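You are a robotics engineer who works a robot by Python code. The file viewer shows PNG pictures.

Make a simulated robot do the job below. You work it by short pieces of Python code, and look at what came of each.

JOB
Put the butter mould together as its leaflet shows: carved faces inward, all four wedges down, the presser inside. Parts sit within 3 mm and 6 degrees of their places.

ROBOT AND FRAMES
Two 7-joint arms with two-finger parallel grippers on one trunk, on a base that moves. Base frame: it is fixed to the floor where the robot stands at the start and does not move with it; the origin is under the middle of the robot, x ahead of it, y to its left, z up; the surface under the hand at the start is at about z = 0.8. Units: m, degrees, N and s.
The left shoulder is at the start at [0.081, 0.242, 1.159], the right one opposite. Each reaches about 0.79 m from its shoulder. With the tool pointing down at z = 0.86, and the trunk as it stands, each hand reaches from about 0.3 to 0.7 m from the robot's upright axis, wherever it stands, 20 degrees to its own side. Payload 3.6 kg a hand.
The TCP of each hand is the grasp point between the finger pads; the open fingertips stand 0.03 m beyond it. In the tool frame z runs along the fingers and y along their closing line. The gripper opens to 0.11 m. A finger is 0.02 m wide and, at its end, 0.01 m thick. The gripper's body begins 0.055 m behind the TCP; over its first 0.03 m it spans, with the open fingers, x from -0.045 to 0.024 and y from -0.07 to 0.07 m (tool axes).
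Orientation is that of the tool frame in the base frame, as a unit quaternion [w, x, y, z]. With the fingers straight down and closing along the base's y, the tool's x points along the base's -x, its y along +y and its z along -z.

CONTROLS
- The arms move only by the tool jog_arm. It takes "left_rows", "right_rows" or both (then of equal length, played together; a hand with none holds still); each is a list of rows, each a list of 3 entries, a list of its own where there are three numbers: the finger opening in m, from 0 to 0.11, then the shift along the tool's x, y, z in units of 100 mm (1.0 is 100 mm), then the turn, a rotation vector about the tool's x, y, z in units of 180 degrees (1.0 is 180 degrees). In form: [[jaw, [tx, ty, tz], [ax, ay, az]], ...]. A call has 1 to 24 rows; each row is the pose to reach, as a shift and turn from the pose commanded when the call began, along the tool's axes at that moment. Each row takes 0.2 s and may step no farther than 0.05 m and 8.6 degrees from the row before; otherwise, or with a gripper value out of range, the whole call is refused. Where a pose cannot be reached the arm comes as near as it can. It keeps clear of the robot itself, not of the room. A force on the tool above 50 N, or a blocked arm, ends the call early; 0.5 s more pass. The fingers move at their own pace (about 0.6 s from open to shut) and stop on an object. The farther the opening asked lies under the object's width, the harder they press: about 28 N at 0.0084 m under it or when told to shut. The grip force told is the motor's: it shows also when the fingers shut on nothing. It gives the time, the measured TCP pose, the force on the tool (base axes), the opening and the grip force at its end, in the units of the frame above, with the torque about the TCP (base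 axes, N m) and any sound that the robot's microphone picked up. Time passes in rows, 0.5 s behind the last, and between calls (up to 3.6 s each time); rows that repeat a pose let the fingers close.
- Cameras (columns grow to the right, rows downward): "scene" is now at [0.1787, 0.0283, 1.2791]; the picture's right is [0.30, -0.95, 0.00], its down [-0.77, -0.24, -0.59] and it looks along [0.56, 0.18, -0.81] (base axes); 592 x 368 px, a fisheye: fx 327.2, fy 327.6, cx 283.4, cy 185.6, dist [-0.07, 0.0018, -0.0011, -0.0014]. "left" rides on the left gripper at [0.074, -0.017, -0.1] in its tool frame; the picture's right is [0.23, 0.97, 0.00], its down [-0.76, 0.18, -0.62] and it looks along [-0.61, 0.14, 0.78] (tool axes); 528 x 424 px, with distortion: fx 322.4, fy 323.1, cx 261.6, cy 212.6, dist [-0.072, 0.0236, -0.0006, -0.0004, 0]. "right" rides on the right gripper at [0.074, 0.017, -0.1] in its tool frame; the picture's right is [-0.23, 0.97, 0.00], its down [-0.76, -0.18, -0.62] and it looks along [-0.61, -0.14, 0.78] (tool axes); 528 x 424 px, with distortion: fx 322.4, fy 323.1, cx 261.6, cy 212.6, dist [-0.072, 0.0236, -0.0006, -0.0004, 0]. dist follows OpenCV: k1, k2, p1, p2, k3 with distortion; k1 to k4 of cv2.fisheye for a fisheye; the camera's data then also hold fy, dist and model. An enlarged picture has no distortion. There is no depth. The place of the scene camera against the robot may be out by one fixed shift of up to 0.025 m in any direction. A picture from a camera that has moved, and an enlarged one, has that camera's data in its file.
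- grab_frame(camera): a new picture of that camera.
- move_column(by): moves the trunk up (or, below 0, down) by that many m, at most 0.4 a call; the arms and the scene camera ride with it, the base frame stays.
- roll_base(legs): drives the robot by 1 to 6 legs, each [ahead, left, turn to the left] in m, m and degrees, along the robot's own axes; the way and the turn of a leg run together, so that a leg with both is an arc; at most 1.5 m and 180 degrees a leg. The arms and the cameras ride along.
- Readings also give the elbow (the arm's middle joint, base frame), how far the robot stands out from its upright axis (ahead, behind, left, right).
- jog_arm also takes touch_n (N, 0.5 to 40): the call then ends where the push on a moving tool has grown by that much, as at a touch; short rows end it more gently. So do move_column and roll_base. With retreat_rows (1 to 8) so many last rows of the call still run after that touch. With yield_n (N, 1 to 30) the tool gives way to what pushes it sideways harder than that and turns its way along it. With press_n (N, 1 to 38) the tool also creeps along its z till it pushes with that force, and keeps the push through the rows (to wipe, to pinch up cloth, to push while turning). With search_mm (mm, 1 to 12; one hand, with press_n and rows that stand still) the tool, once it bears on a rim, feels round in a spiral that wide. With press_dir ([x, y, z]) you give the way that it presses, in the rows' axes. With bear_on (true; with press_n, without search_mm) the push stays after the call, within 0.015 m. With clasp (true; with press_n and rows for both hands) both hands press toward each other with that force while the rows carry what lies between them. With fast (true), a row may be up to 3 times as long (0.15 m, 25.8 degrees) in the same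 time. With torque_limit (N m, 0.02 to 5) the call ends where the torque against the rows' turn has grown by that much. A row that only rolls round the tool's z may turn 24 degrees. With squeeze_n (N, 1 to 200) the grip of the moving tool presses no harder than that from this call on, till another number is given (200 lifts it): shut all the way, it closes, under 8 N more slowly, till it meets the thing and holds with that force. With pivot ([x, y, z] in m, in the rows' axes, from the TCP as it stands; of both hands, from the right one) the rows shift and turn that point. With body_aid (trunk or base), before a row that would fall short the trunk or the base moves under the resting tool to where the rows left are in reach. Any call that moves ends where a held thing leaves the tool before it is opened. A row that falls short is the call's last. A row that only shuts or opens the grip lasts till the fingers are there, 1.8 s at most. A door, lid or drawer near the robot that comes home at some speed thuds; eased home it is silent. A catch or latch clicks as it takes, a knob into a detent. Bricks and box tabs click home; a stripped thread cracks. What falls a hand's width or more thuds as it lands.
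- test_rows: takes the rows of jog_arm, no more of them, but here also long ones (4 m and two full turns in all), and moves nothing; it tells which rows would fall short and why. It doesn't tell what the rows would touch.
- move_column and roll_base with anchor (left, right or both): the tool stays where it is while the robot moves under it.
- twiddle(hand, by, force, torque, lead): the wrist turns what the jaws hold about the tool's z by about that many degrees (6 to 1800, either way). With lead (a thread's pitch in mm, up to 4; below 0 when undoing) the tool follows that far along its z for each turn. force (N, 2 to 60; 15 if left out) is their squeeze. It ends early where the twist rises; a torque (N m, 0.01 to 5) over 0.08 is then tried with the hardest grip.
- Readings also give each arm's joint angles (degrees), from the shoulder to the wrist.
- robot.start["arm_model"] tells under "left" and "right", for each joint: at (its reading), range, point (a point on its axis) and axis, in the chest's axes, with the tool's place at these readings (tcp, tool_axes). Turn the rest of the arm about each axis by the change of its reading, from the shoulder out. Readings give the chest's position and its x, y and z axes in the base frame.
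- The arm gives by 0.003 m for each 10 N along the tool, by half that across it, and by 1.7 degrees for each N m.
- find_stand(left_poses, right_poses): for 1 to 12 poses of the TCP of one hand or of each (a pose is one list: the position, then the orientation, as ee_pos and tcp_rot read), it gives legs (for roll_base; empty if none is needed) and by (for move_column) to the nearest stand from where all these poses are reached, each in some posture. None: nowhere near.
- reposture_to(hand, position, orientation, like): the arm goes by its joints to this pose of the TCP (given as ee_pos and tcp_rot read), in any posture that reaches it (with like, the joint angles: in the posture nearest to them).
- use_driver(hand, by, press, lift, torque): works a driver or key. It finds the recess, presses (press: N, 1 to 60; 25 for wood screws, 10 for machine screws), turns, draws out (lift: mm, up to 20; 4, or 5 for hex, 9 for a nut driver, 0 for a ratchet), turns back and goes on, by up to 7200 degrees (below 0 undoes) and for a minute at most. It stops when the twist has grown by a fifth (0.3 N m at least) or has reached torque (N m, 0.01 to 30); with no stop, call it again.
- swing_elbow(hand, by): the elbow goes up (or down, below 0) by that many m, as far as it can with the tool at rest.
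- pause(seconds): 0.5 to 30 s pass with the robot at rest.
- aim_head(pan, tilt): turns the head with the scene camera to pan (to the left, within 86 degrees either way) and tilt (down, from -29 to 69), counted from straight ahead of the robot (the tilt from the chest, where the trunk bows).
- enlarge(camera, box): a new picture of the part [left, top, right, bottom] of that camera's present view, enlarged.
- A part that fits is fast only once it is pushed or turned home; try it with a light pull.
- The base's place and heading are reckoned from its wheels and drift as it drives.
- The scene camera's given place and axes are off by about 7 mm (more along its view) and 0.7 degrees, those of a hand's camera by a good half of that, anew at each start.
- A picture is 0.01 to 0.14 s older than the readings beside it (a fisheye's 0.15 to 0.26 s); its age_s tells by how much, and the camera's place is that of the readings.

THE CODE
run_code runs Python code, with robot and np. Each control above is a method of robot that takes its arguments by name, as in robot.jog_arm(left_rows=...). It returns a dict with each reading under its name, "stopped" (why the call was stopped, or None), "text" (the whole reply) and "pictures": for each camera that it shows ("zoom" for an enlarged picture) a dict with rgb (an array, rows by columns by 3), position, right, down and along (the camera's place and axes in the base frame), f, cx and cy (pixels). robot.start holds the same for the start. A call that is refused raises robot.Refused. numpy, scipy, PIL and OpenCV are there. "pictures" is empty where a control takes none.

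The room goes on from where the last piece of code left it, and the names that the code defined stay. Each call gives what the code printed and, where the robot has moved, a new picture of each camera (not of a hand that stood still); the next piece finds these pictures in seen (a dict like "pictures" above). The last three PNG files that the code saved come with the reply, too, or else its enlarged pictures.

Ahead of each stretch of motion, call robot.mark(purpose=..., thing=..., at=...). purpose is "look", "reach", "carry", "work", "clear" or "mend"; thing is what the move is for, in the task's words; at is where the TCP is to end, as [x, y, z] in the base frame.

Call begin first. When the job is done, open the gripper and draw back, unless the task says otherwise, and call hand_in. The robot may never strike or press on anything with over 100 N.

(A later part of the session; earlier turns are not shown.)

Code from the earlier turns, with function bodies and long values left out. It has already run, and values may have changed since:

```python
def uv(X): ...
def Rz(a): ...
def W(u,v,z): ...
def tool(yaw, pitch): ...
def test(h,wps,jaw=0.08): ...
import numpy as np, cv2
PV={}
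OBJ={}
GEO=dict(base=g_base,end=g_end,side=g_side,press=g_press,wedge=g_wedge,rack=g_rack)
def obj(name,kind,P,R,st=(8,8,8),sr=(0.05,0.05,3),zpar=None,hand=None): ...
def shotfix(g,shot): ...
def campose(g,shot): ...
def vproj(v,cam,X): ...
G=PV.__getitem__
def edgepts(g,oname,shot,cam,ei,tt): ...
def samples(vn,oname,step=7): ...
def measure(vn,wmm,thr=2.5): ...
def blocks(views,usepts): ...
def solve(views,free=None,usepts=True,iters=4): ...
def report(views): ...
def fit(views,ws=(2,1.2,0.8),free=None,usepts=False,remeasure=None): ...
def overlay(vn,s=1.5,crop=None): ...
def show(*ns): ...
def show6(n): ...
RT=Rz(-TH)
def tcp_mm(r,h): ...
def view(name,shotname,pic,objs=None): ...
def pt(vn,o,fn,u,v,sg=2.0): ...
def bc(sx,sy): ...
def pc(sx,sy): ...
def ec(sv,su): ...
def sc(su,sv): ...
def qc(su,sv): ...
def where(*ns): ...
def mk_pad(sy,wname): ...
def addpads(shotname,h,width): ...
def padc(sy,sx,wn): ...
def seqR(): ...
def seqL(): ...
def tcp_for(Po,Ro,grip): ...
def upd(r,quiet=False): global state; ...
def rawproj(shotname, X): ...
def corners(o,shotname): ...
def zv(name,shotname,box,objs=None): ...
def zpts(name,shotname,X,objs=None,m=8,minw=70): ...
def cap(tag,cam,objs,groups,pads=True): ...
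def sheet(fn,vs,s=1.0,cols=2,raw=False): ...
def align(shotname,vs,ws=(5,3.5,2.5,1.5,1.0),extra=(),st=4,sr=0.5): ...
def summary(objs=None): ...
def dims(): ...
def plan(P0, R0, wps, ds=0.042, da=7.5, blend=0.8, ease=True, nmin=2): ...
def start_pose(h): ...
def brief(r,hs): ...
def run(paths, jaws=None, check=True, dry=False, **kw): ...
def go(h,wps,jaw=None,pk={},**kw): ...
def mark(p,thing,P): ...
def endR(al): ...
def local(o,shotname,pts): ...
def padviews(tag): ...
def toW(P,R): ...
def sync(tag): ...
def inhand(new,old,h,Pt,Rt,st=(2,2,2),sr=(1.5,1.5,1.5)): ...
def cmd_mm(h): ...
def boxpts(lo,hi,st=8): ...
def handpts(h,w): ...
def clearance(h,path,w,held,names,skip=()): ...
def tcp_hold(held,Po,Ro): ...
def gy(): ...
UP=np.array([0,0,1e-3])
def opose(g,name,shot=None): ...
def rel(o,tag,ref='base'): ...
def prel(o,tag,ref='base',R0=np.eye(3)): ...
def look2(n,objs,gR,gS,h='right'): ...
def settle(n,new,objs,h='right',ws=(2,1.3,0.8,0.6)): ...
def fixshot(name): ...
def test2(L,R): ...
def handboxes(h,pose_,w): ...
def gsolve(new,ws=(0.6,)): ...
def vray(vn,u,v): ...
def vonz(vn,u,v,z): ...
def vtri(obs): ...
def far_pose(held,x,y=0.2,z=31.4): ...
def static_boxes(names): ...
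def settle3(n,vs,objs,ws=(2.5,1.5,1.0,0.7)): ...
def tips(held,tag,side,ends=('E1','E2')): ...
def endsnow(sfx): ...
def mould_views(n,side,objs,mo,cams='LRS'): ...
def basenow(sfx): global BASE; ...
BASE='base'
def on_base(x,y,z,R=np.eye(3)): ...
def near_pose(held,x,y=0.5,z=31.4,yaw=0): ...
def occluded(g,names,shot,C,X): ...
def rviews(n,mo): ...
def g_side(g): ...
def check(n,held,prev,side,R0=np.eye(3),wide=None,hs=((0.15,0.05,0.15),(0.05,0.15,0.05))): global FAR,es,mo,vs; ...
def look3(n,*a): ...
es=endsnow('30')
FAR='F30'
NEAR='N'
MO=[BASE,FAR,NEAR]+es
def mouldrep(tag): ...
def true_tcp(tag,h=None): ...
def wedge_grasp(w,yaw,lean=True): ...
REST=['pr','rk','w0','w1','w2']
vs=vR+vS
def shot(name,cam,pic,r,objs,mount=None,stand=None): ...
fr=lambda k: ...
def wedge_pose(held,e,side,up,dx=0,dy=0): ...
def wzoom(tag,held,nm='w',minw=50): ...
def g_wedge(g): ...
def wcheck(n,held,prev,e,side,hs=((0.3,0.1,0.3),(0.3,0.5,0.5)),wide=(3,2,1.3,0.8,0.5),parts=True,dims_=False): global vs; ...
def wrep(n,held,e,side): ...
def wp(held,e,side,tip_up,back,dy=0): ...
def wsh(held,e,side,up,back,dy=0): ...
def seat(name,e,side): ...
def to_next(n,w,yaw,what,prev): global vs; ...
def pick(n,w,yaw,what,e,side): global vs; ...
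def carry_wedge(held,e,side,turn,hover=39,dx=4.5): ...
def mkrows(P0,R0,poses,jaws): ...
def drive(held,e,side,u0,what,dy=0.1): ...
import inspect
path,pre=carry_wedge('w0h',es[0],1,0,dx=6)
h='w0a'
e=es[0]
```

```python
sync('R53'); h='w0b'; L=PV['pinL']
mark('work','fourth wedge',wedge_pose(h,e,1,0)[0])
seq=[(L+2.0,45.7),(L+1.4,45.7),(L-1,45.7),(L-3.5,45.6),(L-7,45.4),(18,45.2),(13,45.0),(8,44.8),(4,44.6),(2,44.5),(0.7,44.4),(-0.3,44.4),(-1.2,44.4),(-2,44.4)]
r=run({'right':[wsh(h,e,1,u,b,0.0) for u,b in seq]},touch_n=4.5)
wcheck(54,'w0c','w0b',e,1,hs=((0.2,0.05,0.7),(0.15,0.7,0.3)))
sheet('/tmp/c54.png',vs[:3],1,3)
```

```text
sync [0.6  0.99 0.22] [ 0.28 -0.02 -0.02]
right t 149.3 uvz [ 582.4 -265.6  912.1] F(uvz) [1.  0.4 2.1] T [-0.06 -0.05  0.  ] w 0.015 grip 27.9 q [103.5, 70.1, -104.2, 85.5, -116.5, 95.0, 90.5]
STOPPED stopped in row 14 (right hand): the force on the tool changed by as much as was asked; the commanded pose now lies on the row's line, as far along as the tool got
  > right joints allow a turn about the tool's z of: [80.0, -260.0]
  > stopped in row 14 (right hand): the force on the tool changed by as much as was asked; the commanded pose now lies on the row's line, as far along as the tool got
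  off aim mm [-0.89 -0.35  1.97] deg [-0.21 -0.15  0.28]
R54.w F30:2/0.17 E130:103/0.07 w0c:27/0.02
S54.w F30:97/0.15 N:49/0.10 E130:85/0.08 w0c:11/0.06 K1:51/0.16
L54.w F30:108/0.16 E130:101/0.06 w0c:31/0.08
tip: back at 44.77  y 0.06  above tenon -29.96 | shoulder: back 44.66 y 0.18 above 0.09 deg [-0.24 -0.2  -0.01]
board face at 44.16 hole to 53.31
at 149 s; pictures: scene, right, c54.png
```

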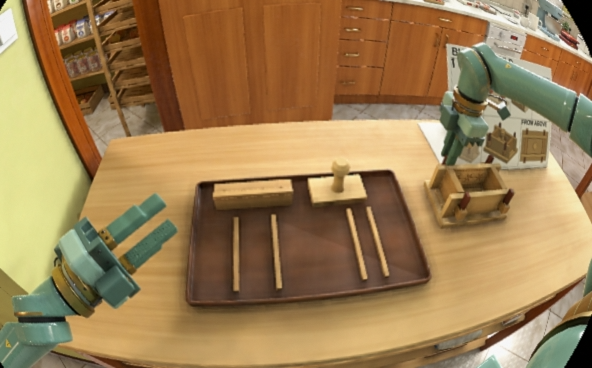

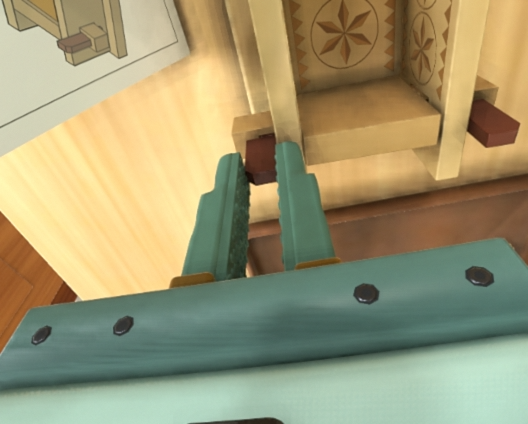

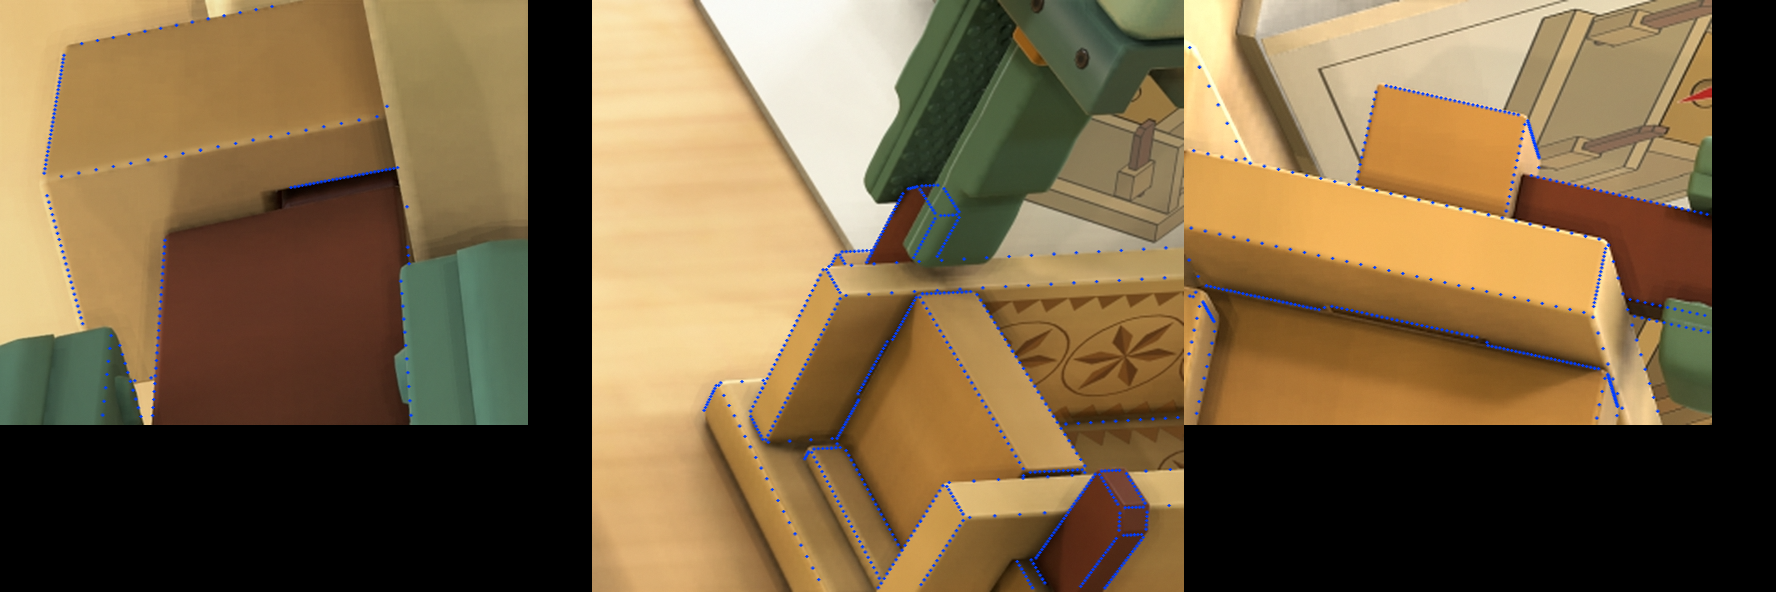

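```python
sync('R54'); seat('K4',es[0],1)
mouldrep('R54')
print({k:round(v,2) for k,v in PV.items()})
print(OBJ['pr']); print(opose(G,'pr'))
vs=[zpts(f'{t}54.pr',f'{t}54',np.vstack([corners('pr',f'{t}54'),local('pr',f'{t}54',[[0,0,95]])]),['pr']) for t in 'SL']
sheet('/tmp/c54b.png',[v for v in vs if v],1.5,2)
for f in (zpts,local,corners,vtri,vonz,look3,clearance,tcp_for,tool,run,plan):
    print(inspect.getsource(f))
```

```text
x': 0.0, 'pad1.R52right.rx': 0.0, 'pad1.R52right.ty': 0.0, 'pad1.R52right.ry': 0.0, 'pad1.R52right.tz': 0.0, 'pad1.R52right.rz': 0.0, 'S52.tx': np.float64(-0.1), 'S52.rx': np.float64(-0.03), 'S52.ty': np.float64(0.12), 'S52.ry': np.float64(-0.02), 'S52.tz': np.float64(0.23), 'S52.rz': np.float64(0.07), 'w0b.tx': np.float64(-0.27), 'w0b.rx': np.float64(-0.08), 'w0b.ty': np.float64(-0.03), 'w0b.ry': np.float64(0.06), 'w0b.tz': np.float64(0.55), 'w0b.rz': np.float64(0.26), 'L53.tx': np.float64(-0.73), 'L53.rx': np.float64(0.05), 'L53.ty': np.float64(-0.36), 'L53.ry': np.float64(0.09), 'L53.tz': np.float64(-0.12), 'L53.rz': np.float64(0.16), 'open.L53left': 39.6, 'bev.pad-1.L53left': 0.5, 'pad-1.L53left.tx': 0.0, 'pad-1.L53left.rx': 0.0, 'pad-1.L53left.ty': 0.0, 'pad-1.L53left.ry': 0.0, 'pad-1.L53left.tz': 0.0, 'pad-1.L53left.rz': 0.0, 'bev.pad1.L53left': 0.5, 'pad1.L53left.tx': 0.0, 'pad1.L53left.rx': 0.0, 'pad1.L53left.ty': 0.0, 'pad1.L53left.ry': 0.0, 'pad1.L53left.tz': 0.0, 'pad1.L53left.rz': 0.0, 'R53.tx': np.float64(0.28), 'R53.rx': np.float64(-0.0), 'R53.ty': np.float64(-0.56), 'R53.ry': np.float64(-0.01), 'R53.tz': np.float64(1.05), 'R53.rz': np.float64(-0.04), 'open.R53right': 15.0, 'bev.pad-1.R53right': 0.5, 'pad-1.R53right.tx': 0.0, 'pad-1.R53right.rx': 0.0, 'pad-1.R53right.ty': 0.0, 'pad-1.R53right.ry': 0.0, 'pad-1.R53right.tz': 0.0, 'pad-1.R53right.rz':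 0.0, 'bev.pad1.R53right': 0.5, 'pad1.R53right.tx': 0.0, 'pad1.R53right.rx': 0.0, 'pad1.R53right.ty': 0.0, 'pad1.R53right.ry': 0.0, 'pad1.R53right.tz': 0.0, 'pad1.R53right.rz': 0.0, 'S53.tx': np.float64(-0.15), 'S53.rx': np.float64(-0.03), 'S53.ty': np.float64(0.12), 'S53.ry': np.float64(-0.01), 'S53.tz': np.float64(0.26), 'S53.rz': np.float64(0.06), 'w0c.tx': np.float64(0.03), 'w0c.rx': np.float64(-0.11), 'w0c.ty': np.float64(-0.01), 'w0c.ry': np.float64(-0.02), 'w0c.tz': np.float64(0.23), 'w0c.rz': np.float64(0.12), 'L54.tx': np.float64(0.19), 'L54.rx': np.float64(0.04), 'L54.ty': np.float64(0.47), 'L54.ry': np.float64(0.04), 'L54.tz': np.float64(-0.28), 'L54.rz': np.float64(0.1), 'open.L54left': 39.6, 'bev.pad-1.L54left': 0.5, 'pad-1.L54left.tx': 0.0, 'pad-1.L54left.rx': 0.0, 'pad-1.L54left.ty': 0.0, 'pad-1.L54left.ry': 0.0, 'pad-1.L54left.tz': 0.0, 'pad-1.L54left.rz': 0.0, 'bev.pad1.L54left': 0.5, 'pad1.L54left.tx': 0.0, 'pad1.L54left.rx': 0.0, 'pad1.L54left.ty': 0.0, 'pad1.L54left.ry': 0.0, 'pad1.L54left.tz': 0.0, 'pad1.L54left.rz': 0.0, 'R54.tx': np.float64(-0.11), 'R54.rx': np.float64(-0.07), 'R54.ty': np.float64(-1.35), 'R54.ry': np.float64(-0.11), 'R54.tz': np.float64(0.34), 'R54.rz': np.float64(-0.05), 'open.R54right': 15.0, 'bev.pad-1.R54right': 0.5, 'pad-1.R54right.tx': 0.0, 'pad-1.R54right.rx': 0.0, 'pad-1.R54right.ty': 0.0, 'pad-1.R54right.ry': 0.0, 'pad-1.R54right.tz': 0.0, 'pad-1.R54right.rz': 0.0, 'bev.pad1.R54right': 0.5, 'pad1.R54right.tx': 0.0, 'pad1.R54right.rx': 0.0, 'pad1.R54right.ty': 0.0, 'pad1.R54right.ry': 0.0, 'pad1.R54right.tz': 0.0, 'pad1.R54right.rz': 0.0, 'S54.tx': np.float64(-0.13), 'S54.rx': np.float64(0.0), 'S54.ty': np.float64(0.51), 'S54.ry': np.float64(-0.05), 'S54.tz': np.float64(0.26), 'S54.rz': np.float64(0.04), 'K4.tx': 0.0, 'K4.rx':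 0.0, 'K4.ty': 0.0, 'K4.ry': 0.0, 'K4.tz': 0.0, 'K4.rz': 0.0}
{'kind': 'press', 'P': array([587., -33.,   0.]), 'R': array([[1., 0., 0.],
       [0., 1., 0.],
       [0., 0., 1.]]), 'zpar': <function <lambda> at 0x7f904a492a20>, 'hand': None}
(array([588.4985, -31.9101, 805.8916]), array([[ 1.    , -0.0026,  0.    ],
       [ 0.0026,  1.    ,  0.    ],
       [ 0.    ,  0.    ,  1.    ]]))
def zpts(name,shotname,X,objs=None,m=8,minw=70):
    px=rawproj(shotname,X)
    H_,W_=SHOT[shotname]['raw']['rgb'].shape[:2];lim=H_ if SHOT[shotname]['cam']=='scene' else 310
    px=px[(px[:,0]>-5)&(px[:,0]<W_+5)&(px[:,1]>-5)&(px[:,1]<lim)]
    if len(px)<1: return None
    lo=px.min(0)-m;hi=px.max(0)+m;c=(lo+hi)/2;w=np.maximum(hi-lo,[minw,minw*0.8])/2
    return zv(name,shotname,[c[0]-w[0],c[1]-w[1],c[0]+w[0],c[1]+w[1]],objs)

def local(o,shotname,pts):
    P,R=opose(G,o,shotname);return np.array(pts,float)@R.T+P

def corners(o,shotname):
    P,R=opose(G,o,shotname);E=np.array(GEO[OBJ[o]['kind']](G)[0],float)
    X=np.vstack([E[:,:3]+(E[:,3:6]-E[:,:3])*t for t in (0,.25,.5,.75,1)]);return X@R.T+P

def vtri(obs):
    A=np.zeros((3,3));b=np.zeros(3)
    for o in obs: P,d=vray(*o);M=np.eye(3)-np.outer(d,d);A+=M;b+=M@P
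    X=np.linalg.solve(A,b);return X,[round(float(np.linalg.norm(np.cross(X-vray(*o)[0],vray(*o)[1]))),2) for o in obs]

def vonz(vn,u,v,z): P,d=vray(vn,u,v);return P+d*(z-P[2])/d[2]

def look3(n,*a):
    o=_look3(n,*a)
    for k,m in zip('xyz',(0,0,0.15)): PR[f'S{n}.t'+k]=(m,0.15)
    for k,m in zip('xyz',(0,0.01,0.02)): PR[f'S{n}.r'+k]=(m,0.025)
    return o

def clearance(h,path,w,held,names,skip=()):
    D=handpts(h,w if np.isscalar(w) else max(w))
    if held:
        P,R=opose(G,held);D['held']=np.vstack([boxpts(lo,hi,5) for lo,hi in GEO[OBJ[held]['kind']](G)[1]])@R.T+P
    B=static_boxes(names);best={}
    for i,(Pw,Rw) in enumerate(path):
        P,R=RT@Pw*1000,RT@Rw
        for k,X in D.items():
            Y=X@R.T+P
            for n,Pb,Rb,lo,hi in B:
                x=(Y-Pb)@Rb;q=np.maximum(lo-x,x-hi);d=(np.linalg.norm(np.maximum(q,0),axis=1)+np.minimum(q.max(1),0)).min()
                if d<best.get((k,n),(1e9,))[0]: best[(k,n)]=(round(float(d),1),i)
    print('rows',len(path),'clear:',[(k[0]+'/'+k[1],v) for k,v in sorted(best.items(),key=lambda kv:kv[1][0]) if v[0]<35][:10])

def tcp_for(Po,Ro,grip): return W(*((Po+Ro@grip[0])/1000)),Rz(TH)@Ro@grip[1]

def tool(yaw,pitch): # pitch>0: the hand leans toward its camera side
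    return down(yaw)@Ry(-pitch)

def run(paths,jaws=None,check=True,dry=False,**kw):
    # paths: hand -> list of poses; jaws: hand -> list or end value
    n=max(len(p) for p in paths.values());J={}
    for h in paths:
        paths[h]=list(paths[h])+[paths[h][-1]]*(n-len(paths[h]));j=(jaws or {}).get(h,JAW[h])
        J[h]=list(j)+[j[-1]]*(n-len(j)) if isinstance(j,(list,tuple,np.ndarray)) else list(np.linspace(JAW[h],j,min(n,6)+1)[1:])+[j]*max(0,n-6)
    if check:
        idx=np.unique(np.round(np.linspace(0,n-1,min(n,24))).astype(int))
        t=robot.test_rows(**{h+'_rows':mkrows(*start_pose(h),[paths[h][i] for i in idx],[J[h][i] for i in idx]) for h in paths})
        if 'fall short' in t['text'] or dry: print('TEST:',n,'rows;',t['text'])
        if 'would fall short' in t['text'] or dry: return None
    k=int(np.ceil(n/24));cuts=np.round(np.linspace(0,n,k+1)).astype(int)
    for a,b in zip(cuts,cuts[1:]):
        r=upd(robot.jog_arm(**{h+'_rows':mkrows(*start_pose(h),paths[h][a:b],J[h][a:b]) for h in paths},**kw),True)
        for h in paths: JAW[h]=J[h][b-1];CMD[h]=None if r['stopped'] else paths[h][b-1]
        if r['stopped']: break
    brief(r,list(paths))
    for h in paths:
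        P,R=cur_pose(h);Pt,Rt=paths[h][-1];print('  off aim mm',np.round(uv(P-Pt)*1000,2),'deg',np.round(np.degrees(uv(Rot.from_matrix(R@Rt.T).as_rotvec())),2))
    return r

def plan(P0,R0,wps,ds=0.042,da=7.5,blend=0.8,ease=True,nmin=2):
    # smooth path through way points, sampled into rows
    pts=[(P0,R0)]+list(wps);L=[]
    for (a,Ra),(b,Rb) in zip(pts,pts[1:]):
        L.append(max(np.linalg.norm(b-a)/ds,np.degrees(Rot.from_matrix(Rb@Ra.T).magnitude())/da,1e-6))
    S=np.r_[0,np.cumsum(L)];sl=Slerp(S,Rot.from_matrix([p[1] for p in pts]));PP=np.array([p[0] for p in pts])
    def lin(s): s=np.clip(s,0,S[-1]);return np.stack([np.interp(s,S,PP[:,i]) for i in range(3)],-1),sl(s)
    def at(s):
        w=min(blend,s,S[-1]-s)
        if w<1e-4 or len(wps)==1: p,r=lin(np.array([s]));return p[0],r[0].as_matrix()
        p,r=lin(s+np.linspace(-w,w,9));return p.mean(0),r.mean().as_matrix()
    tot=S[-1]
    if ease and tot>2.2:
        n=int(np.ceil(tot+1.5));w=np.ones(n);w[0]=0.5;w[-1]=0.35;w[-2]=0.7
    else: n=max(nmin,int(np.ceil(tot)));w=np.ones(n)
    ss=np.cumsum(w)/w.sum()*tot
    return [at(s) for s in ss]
at 149 s; pictures: c54b.png
```

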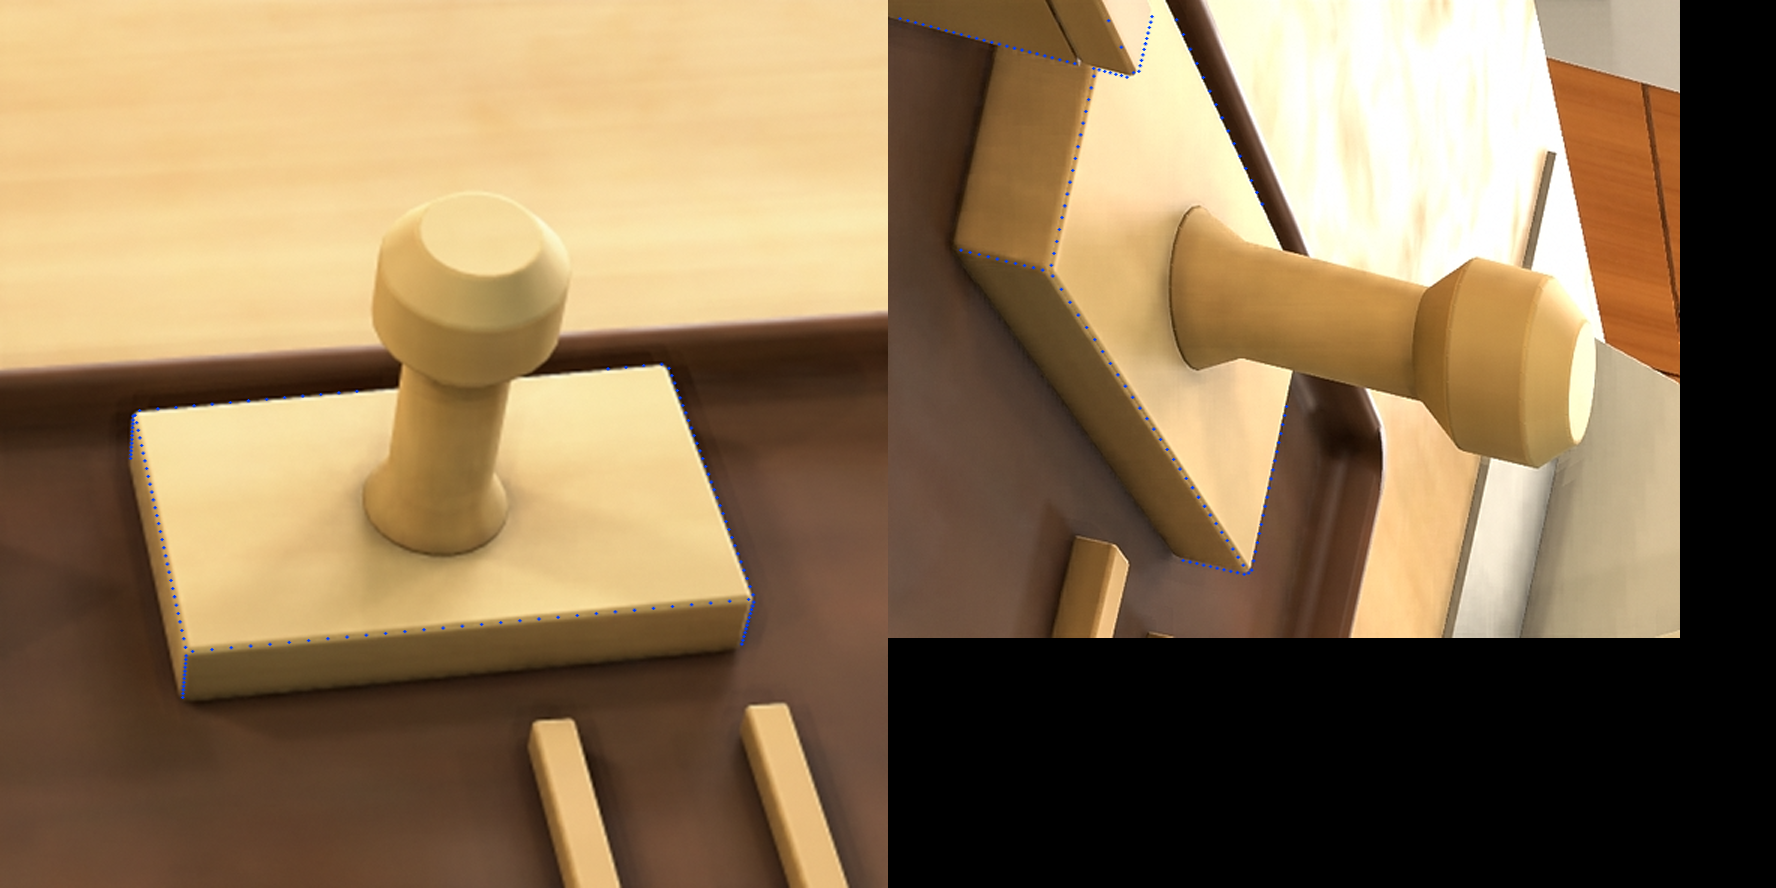

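```python
P,R=opose(G,'pr')
def rz(vn,x,y):
    o,d=vray(vn,x,y);t=((P-o)[:2]@d[:2])/(d[:2]@d[:2]);X=o+t*d;return np.round([np.cross(d[:2]/np.linalg.norm(d[:2]),(X-P)[:2]),X[2]-P[2]],1)
for a in [((1476,258),(1459,447)),((1549,275),(1538,467)),((1585,321),(1577,443)),((1429,288),(1420,400)),((1245,243),(1243,358)),((1197,207),(1194,369))]:
    print([rz('L54.pr',(x-888)/1.5,y/1.5) for x,y in a])
print(vtri([('L54.pr',(1581-888)/1.5,382/1.5),('S54.pr',481/1.5,234/1.5)]))
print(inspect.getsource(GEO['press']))
print({k:round(float(v),2) for k,v in PV.items() if '.' not in k})
mouldrep('R54')
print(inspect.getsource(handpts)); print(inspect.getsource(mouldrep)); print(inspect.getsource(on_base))
```

```text
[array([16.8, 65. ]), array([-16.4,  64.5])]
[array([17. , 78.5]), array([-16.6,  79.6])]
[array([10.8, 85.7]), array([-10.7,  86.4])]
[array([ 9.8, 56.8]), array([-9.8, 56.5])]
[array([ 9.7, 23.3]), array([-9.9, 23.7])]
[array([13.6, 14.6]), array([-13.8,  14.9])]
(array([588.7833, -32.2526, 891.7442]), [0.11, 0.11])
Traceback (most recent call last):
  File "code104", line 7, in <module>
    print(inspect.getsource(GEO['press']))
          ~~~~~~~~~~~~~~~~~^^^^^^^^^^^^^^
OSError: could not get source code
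at 149 s; pictures: none, as the robot has not moved
```

```python
E,B=GEO['press'](G)[:2];print(np.round(E,1));print(B)
print({k:round(float(v),2) for k,v in PV.items() if '.' not in k})
mouldrep('R54')
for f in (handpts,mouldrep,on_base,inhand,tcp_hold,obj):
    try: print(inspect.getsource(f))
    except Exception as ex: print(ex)
```

```text
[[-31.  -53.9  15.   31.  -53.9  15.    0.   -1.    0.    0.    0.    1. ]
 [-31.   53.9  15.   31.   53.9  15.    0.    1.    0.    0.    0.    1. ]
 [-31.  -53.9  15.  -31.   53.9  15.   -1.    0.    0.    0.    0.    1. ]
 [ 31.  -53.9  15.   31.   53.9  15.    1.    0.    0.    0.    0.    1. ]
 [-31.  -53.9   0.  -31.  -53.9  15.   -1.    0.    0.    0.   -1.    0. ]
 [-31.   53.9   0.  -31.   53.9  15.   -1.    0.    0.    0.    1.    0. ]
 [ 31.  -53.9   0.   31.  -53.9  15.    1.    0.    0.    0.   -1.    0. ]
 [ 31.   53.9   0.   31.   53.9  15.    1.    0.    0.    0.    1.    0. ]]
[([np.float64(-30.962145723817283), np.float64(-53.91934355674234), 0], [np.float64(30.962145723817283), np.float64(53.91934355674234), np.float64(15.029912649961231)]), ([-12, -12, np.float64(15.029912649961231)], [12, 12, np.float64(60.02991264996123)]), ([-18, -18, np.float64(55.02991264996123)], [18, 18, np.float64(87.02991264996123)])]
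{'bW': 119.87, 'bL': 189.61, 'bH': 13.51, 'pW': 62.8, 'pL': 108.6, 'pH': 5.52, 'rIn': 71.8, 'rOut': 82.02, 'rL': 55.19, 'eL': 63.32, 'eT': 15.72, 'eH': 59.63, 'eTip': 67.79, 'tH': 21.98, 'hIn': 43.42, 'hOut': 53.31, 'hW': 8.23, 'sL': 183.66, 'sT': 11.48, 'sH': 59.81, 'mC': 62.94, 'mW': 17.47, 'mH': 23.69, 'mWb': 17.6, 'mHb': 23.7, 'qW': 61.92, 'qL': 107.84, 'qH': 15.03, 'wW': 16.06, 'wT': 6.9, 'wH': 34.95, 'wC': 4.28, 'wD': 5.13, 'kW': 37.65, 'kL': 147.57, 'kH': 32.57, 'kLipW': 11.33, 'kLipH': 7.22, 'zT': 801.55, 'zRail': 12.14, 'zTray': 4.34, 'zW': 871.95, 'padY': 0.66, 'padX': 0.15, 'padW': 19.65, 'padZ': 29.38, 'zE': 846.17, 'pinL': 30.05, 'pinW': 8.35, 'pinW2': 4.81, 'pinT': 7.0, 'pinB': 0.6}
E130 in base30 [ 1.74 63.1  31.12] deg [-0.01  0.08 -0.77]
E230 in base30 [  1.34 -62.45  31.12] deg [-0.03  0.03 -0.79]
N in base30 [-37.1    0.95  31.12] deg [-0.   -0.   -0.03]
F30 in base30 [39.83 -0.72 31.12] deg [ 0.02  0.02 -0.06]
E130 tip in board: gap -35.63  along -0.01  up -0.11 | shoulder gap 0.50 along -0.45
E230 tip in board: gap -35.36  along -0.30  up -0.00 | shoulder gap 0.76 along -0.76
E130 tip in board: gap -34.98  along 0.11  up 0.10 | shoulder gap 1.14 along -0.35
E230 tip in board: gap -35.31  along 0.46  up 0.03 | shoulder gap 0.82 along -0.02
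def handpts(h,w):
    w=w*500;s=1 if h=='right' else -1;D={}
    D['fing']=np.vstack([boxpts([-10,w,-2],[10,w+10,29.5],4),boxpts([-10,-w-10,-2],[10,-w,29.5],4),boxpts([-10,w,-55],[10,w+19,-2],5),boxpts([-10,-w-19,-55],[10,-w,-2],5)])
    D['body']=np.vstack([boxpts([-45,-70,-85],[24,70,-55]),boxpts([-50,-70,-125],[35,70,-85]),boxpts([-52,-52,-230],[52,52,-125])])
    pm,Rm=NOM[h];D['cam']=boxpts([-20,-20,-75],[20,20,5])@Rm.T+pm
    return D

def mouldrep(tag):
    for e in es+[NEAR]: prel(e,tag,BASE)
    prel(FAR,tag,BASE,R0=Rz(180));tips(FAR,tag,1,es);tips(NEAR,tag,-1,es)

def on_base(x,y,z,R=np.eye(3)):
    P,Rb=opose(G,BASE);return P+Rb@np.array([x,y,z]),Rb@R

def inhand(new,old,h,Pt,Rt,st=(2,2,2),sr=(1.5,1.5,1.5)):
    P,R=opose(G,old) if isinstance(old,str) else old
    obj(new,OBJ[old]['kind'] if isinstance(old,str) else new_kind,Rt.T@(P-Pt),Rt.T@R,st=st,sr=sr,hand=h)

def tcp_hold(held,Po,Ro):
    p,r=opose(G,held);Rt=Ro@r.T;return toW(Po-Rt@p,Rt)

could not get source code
at 149 s; pictures: none, as the robot has not moved
```

```python
def pr_grasp():
    P,R=opose(G,'pr');yaw=np.degrees(np.arctan2(R[1,0],R[0,0]))
    return W(*((P+np.array([0,0,87.0]))/1000)),Rz(yaw)@tool(-270,0)
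P0,R0=start_pose('right');g=pr_grasp()
print(np.round(RT@R0,3));print(np.round(RT@g[1],3))
pre=(g[0]+UP*42,g[1]);a=(P0+UP*45,R0)
path=plan(P0,R0,[a,(pre[0]+UP*25+W(0,-0.02,0),pre[1]),pre],blend=0.6)
clearance('right',path,0.03,None,MO+REST);print(np.round([uv(p[0])*1000 for p in path]));print(test('right',path)['text'])
```

```text
[[-0.029 -1.    -0.001]
 [-1.     0.029 -0.001]
 [ 0.001  0.001 -1.   ]]
[[ 0.003 -1.     0.   ]
 [-1.    -0.003  0.   ]
 [ 0.     0.    -1.   ]]
rows 9 clear: [('fing/K4', (12.0, 0)), ('fing/pr', (12.5, 8)), ('fing/F30', (26.1, 0)), ('fing/E130', (26.2, 0))]
[[ 584. -265.  932.]
 [ 584. -250.  956.]
 [ 585. -214.  958.]
 [ 586. -175.  958.]
 [ 587. -137.  959.]
 [ 587.  -99.  959.]
 [ 588.  -62.  957.]
 [ 588.  -40.  945.]
 [ 588.  -32.  935.]]
every row is in reach
every row is in reach
at 149 s; pictures: scene
```

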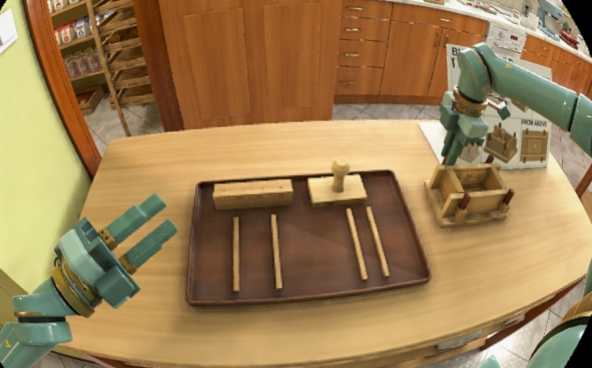

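```python
mark('clear','fourth wedge',a[0]);r=run({'right':[(P0,R0)]},{'right':[0.028]},check=False)
mark('reach','presser',g[0]);r=run({'right':path},{'right':[0.028,0.030,0.036,0.042,0.048,0.052,0.052,0.052,0.052]})
n=55;look3(n,MO+REST,[],[],[]);KS=['K1','K2','K3','K4']
vs=[zpts(f'{t}{n}.pr',f'{t}{n}',corners('pr',f'{t}{n}'),['pr']) for t in 'RSL']
vs+=[zpts(f'{t}{n}.m',f'{t}{n}',np.vstack([corners(o,f'{t}{n}') for o in MO]),MO[1:]+KS) for t in 'RSL']
vs+=[zpts(f'{t}{n}.rk',f'{t}{n}',corners('rk',f'{t}{n}'),['rk']) for t in 'SL']
vs=[v for v in vs if v];tags=[f'{t}{n}' for t in 'LRS']
fit(vs,ws=(3,2,1.3),free=lambda k:k.split('.')[0] in tags)
fit(vs,ws=(1.0,0.6),free=lambda k:k.split('.')[0] in tags+['pr']);report(vs);show6(f'R{n}');where('pr')
sheet('/tmp/c55.png',vs[:6],1,3)
```

```text
right t 150.0 uvz [ 582.2 -265.7  911.6] F(uvz) [-0.4  0.   0.8] T [ 0.03 -0.02 -0.03] w 0.0278 grip 0.0 q [103.4, 70.1, -104.1, 85.6, -116.5, 95.0, 91.0]
  > right joints allow a turn about the tool's z of: [80.0, -260.0]
  off aim mm [-1.63 -1.04 -0.89] deg [ 0.07  0.12 -0.55]
right t 152.3 uvz [588.9 -34.6 932.7] F(uvz) [-0.2  0.3 -0.3] T [-0.01  0.    0.04] w 0.0523 grip 0.1 q [102.4, 43.6, -98.8, 88.9, -118.8, 99.7, 117.0]
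  > right joints allow a turn about the tool's z of: [80.0, -290.0]
  off aim mm [ 0.41 -2.68 -2.19] deg [-0.04  0.25 -0.35]
R55.pr pr:84/0.14
S55.pr pr:123/0.09
L55.pr pr:66/0.15
S55.m F30:98/0.20 N:99/0.18 E130:73/0.22 E230:60/0.25 K1:40/0.23 K2:35/0.25 K3:21/0.38 K4:21/0.22
L55.m F30:103/0.16 N:72/0.15 E130:104/0.17 E230:48/0.20 K1:39/0.28 K2:13/0.35 K3:17/0.40 K4:24/0.17
S55.rk rk:154/0.13
L55.rk rk:44/0.31
R55.tx=0.43(0.27) R55.ty=-0.68(0.26) R55.tz=1.09(0.21) R55.rx=-0.13(0.12) R55.ry=-0.02(0.13) R55.rz=-0.20(0.10)
pr [588.75 -31.78 805.89] rot [0.   0.   0.23] sd [0.07 0.06 0.  ]
at 152 s; pictures: scene, right, c55.png
```

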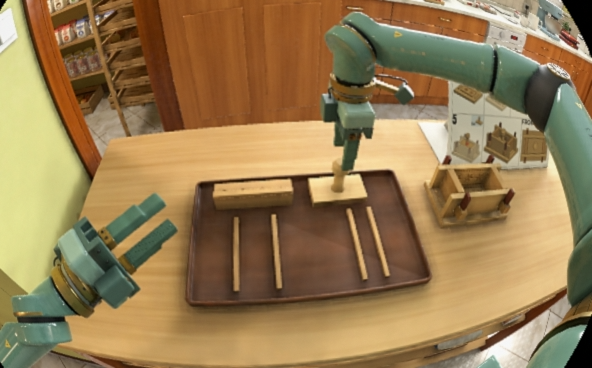

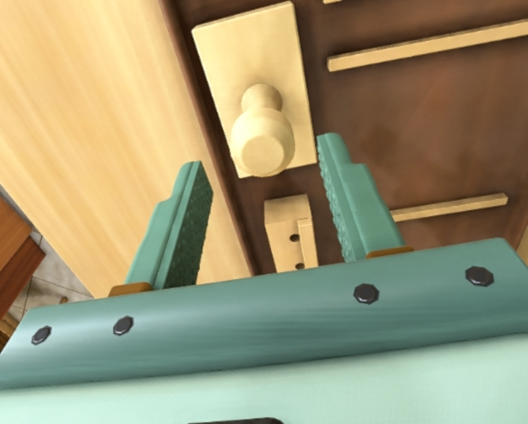

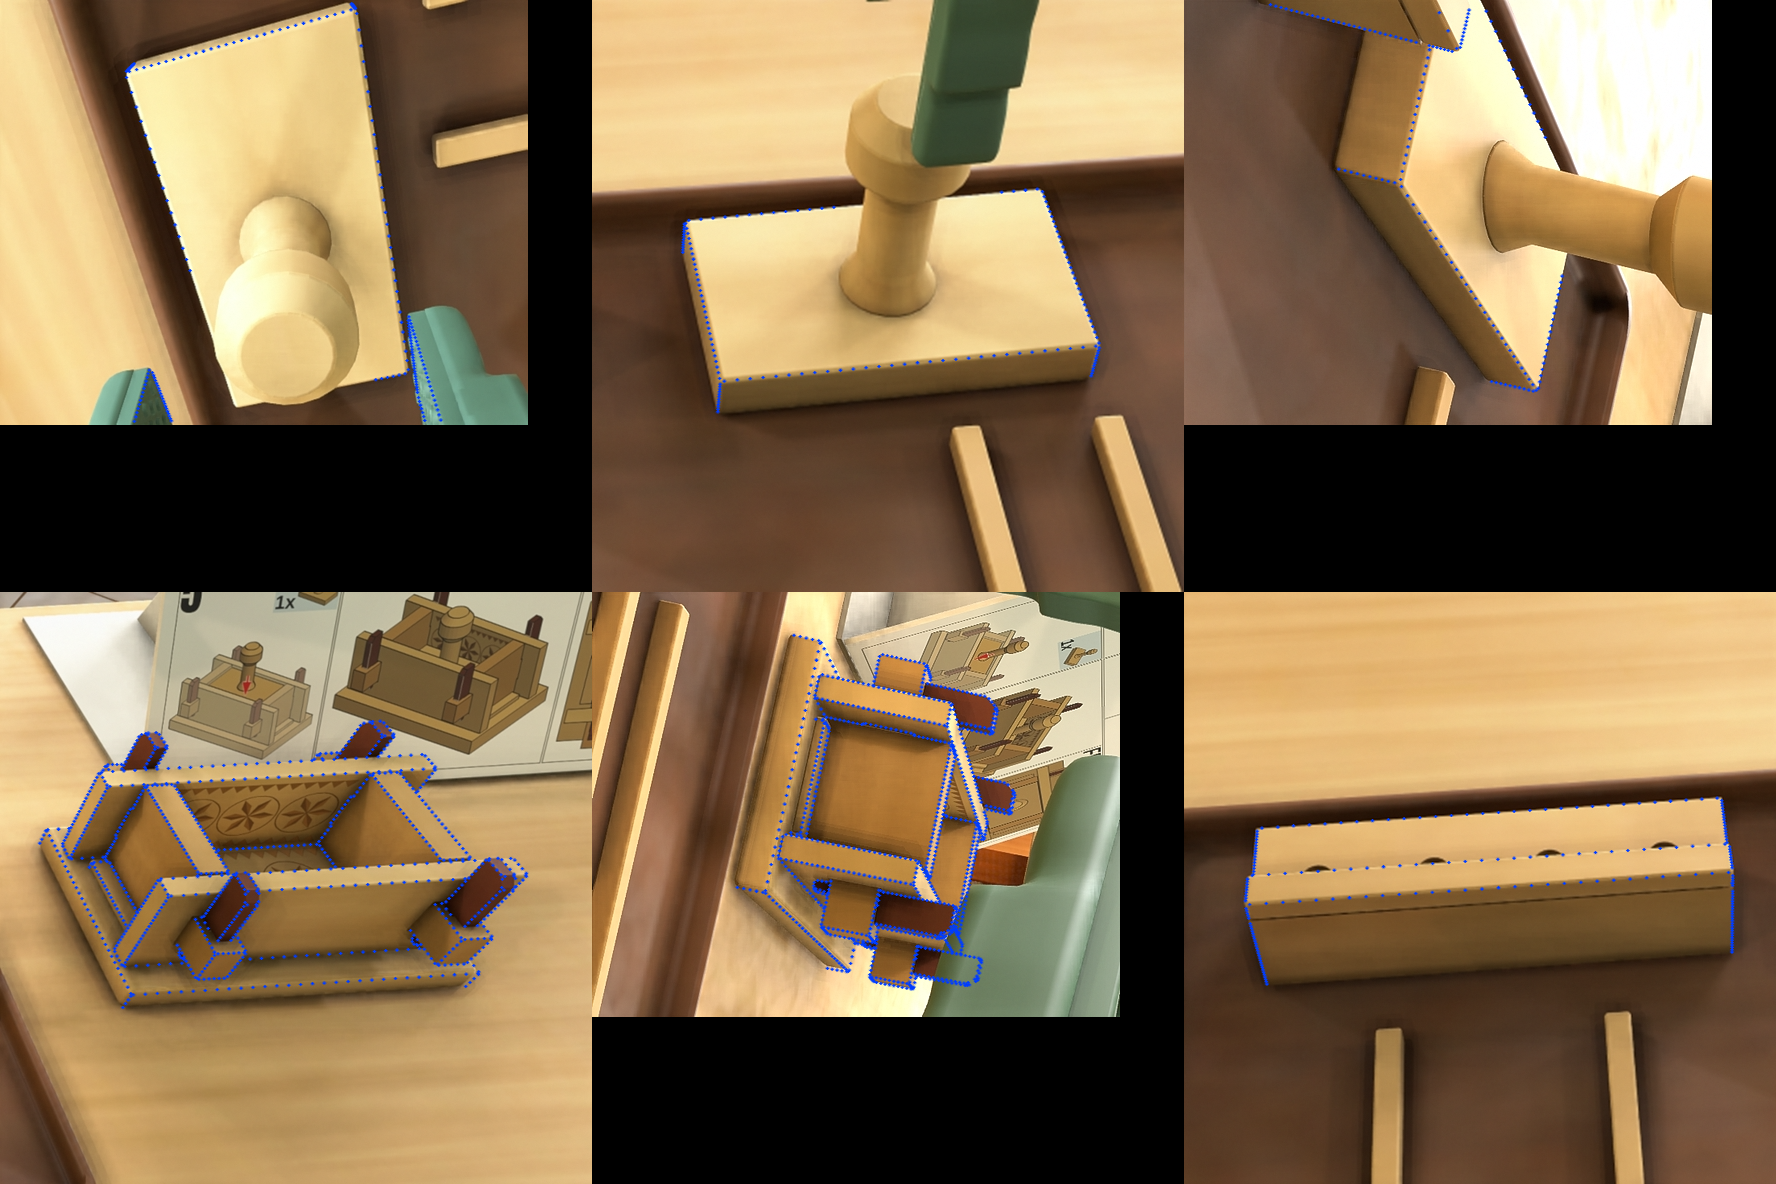

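```python
sync('R55');g=pr_grasp()
path=plan(*start_pose('right'),[(g[0]+UP*20,g[1]),g],ds=0.016,blend=0.4);m=len(path)
r=run({'right':path+[g]*2},{'right':list(np.linspace(0.052,0.045,m))+[0.045,0.0]})
print(r['right_width'],r['stopped'])
inhand('prh','pr','right',*cmd_mm('right'),st=(1.2,0.5,1.2),sr=(1,1.2,1.5));print(OBJ['prh']['P'])
REST.remove('pr')
n=56;look3(n,MO+REST+['prh'],[],[],[])
def pviews(n,held,m=True):
    vs=[zpts(f'{t}{n}.pr',f'{t}{n}',corners(held,f'{t}{n}'),[held]) for t in 'RSL']
    vs+=[zpts(f'{t}{n}.m',f'{t}{n}',np.vstack([corners(o,f'{t}{n}') for o in MO]),MO[1:]+KS) for t in 'SL']
    vs+=[zpts(f'{t}{n}.rk',f'{t}{n}',corners('rk',f'{t}{n}'),['rk']) for t in 'RSL']
    return [v for v in vs if v]
vs=pviews(n,'prh');tags=[f'{t}{n}' for t in 'LRS']
fit(vs,ws=(3,2,1.3,0.8,0.5),free=lambda k:k.split('.')[0] in tags+['prh']);report(vs);show6(f'R{n}');show6('prh');print(opose(G,'prh'));print(opose(G,'prh','R56'))
sheet('/tmp/c56.png',vs[:3],1,3)
```

```text
sync [ 0.38 -0.19 -1.28] [-0.15  0.17 -0.45]
right t 154.7 uvz [586.7 -34.2 893.4] F(uvz) [-0.8 -0.9  0.6] T [-0.    0.02  0.  ] w 0.0328 grip 27.5 q [97.4, 43.3, -98.5, 87.9, -119.9, 94.8, 118.3]
  > right joints allow a turn about the tool's z of: [70.0, -290.0]
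  off aim mm [-2.02 -2.43  0.51] deg [ 0.44  0.18 -0.01]
0.0328 None
[-0. -0. 87.]
R56.pr prh:71/0.25
S56.pr prh:124/0.17
L56.pr prh:86/0.11
S56.m F30:99/0.18 N:99/0.17 E130:71/0.21 E230:61/0.24 K1:40/0.25 K2:34/0.25 K3:21/0.37 K4:21/0.22
L56.m F30:103/0.15 N:70/0.17 E130:107/0.14 E230:48/0.24 K1:39/0.27 K2:13/0.30 K3:17/0.44 K4:25/0.21
R56.rk rk:51/0.02
S56.rk rk:150/0.15
L56.rk rk:48/0.26
R56.tx=1.23(0.17) R56.ty=-0.55(0.19) R56.tz=-0.04(0.18) R56.rx=-0.11(0.11) R56.ry=-0.10(0.12) R56.rz=0.10(0.05)
prh.tx=0.25(0.07) prh.ty=-0.13(0.07) prh.tz=0.93(0.20) prh.rx=-0.85(0.18) prh.ry=0.06(0.13) prh.rz=0.17(0.08)
(array([ 0.2471, -0.1311, 87.9275]), array([[ 0.0031, -1.    , -0.0009],
       [-0.9999, -0.003 , -0.0148],
       [ 0.0148,  0.001 , -0.9999]]))
(array([588.3221, -32.1668, 806.0679]), array([[ 0.9999, -0.0044,  0.0151],
       [ 0.0045,  1.    , -0.005 ],
       [-0.0151,  0.0051,  0.9999]]))
at 155 s; pictures: scene, right, c56.png
```

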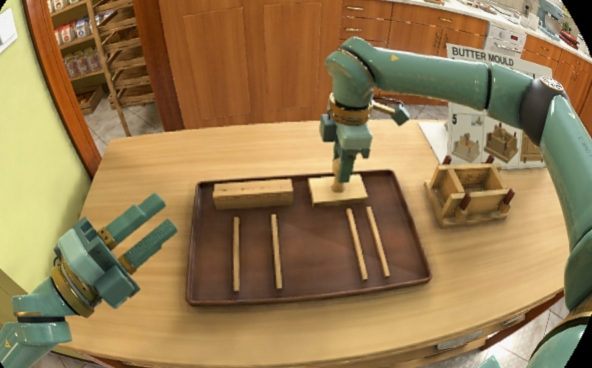

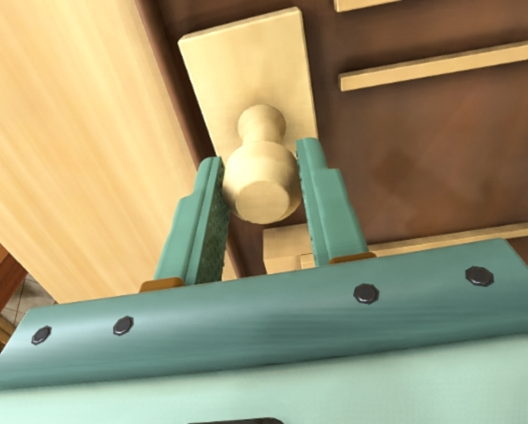

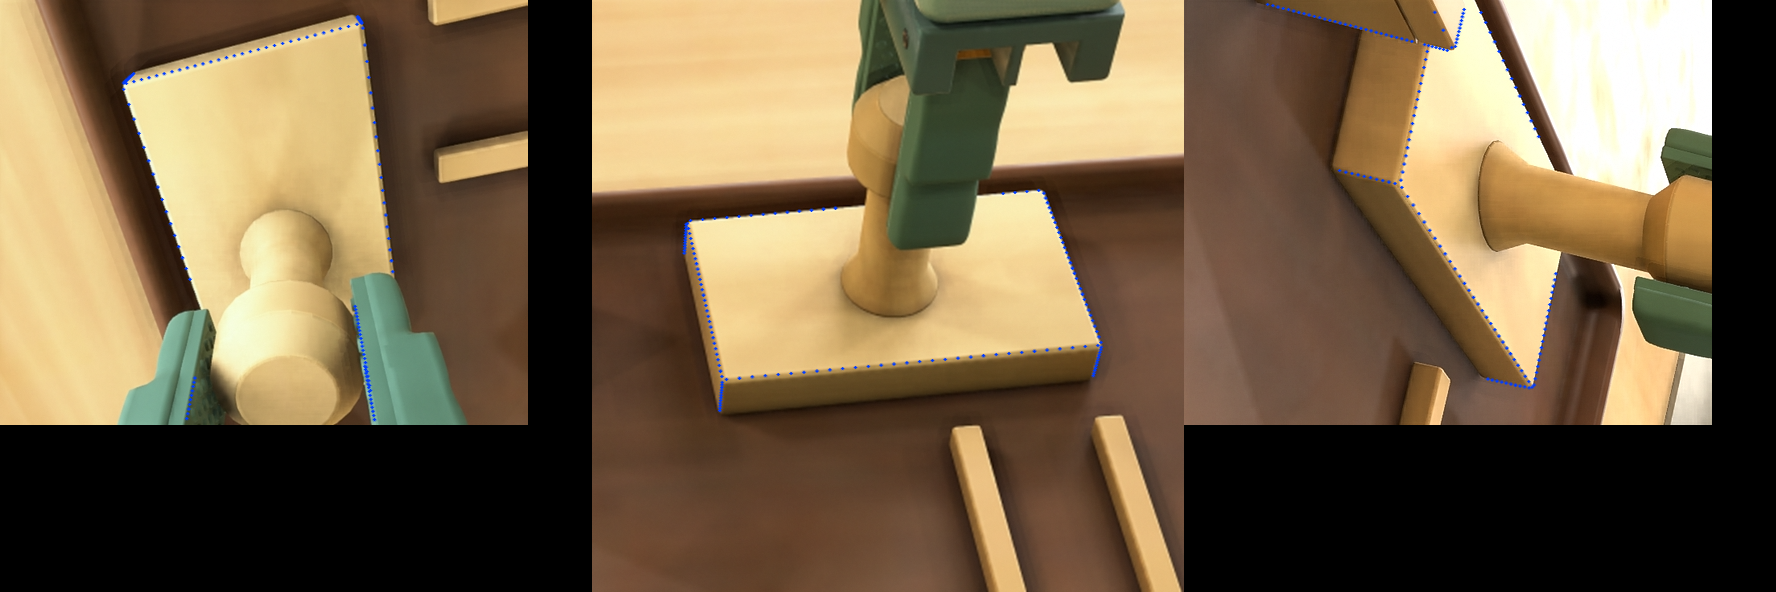

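```python
sync('R56')
def cavity():
    Pb,Rb=opose(G,BASE);loc=lambda o:(Rb.T@(opose(G,o)[0]-Pb),Rb.T@opose(G,o)[1])
    yw=lambda o:(np.degrees(np.arctan2(loc(o)[1][1,0],loc(o)[1][0,0]))+90)%180-90
    x=(loc(FAR)[0][0]+loc(NEAR)[0][0])/2;y=(loc(es[0])[0][1]+loc(es[1])[0][1])/2
    return x,y,0.6*(yw(FAR)+yw(NEAR))/2+0.4*(yw(es[0])+yw(es[1]))/2
def pp(held,up,dx=0,dy=0):   # plate underside 'up' mm above the rim
    x,y,a=cavity();zr=PV['zE']+PV['sH']/2-opose(G,BASE)[0][2]
    return tcp_hold(held,*on_base(x+dx,y+dy,zr+up,Rz(a)))
print(cavity(),opose(G,BASE)[0])
P0,R0=start_pose('right');pre=pp('prh',9);fin=pp('prh',-55.5);print(uv(pre[0])*1000,uv(fin[0])*1000)
top=pre[0][2]+0.030
A=P0.copy();A[2]+=0.045;Bp=P0*0.78+pre[0]*0.22;Bp[2]=top;C=pre[0]+W(0,0.01,0);C[2]=top
path=plan(P0,R0,[(A,R0),(Bp,pre[1]),(C,pre[1]),(pre[0]+UP*10,pre[1])],blend=0.6)+[pre]
clearance('right',path,0.033,'prh',MO+REST);print(np.round([uv(p[0])*1000 for p in path]));print(test('right',path+[fin])['text'])
```

```text
sync [-0.53 -0.67  1.1 ] [0.35 0.02 0.2 ]
(np.float64(1.3630064814776048), np.float64(0.3253939899412366), np.float64(-0.3396376516845422)) [ 526.9569 -324.4572  815.0571]
[ 526.909  -323.961   972.9966] [ 526.909  -323.961   908.4966]
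rows 12 clear: [('held/F30', (9.1, 11)), ('held/N', (9.1, 11)), ('held/E130', (9.1, 11)), ('held/E230', (9.1, 11)), ('held/tray', (9.3, 0)), ('held/K4', (14.1, 11)), ('held/K2', (14.4, 11)), ('held/K3', (14.5, 11)), ('held/K1', (15.3, 11)), ('held/table', (23.8, 0))]
[[ 588.  -32.  914.]
 [ 586.  -44.  949.]
 [ 580.  -71.  977.]
 [ 574. -101.  999.]
 [ 565. -139. 1003.]
 [ 557. -178. 1003.]
 [ 548. -217. 1003.]
 [ 540. -256. 1003.]
 [ 531. -294. 1002.]
 [ 527. -317.  995.]
 [ 527. -324.  983.]
 [ 527. -324.  973.]]
every row is in reach
every row is in reach
at 155 s; pictures: scene
```

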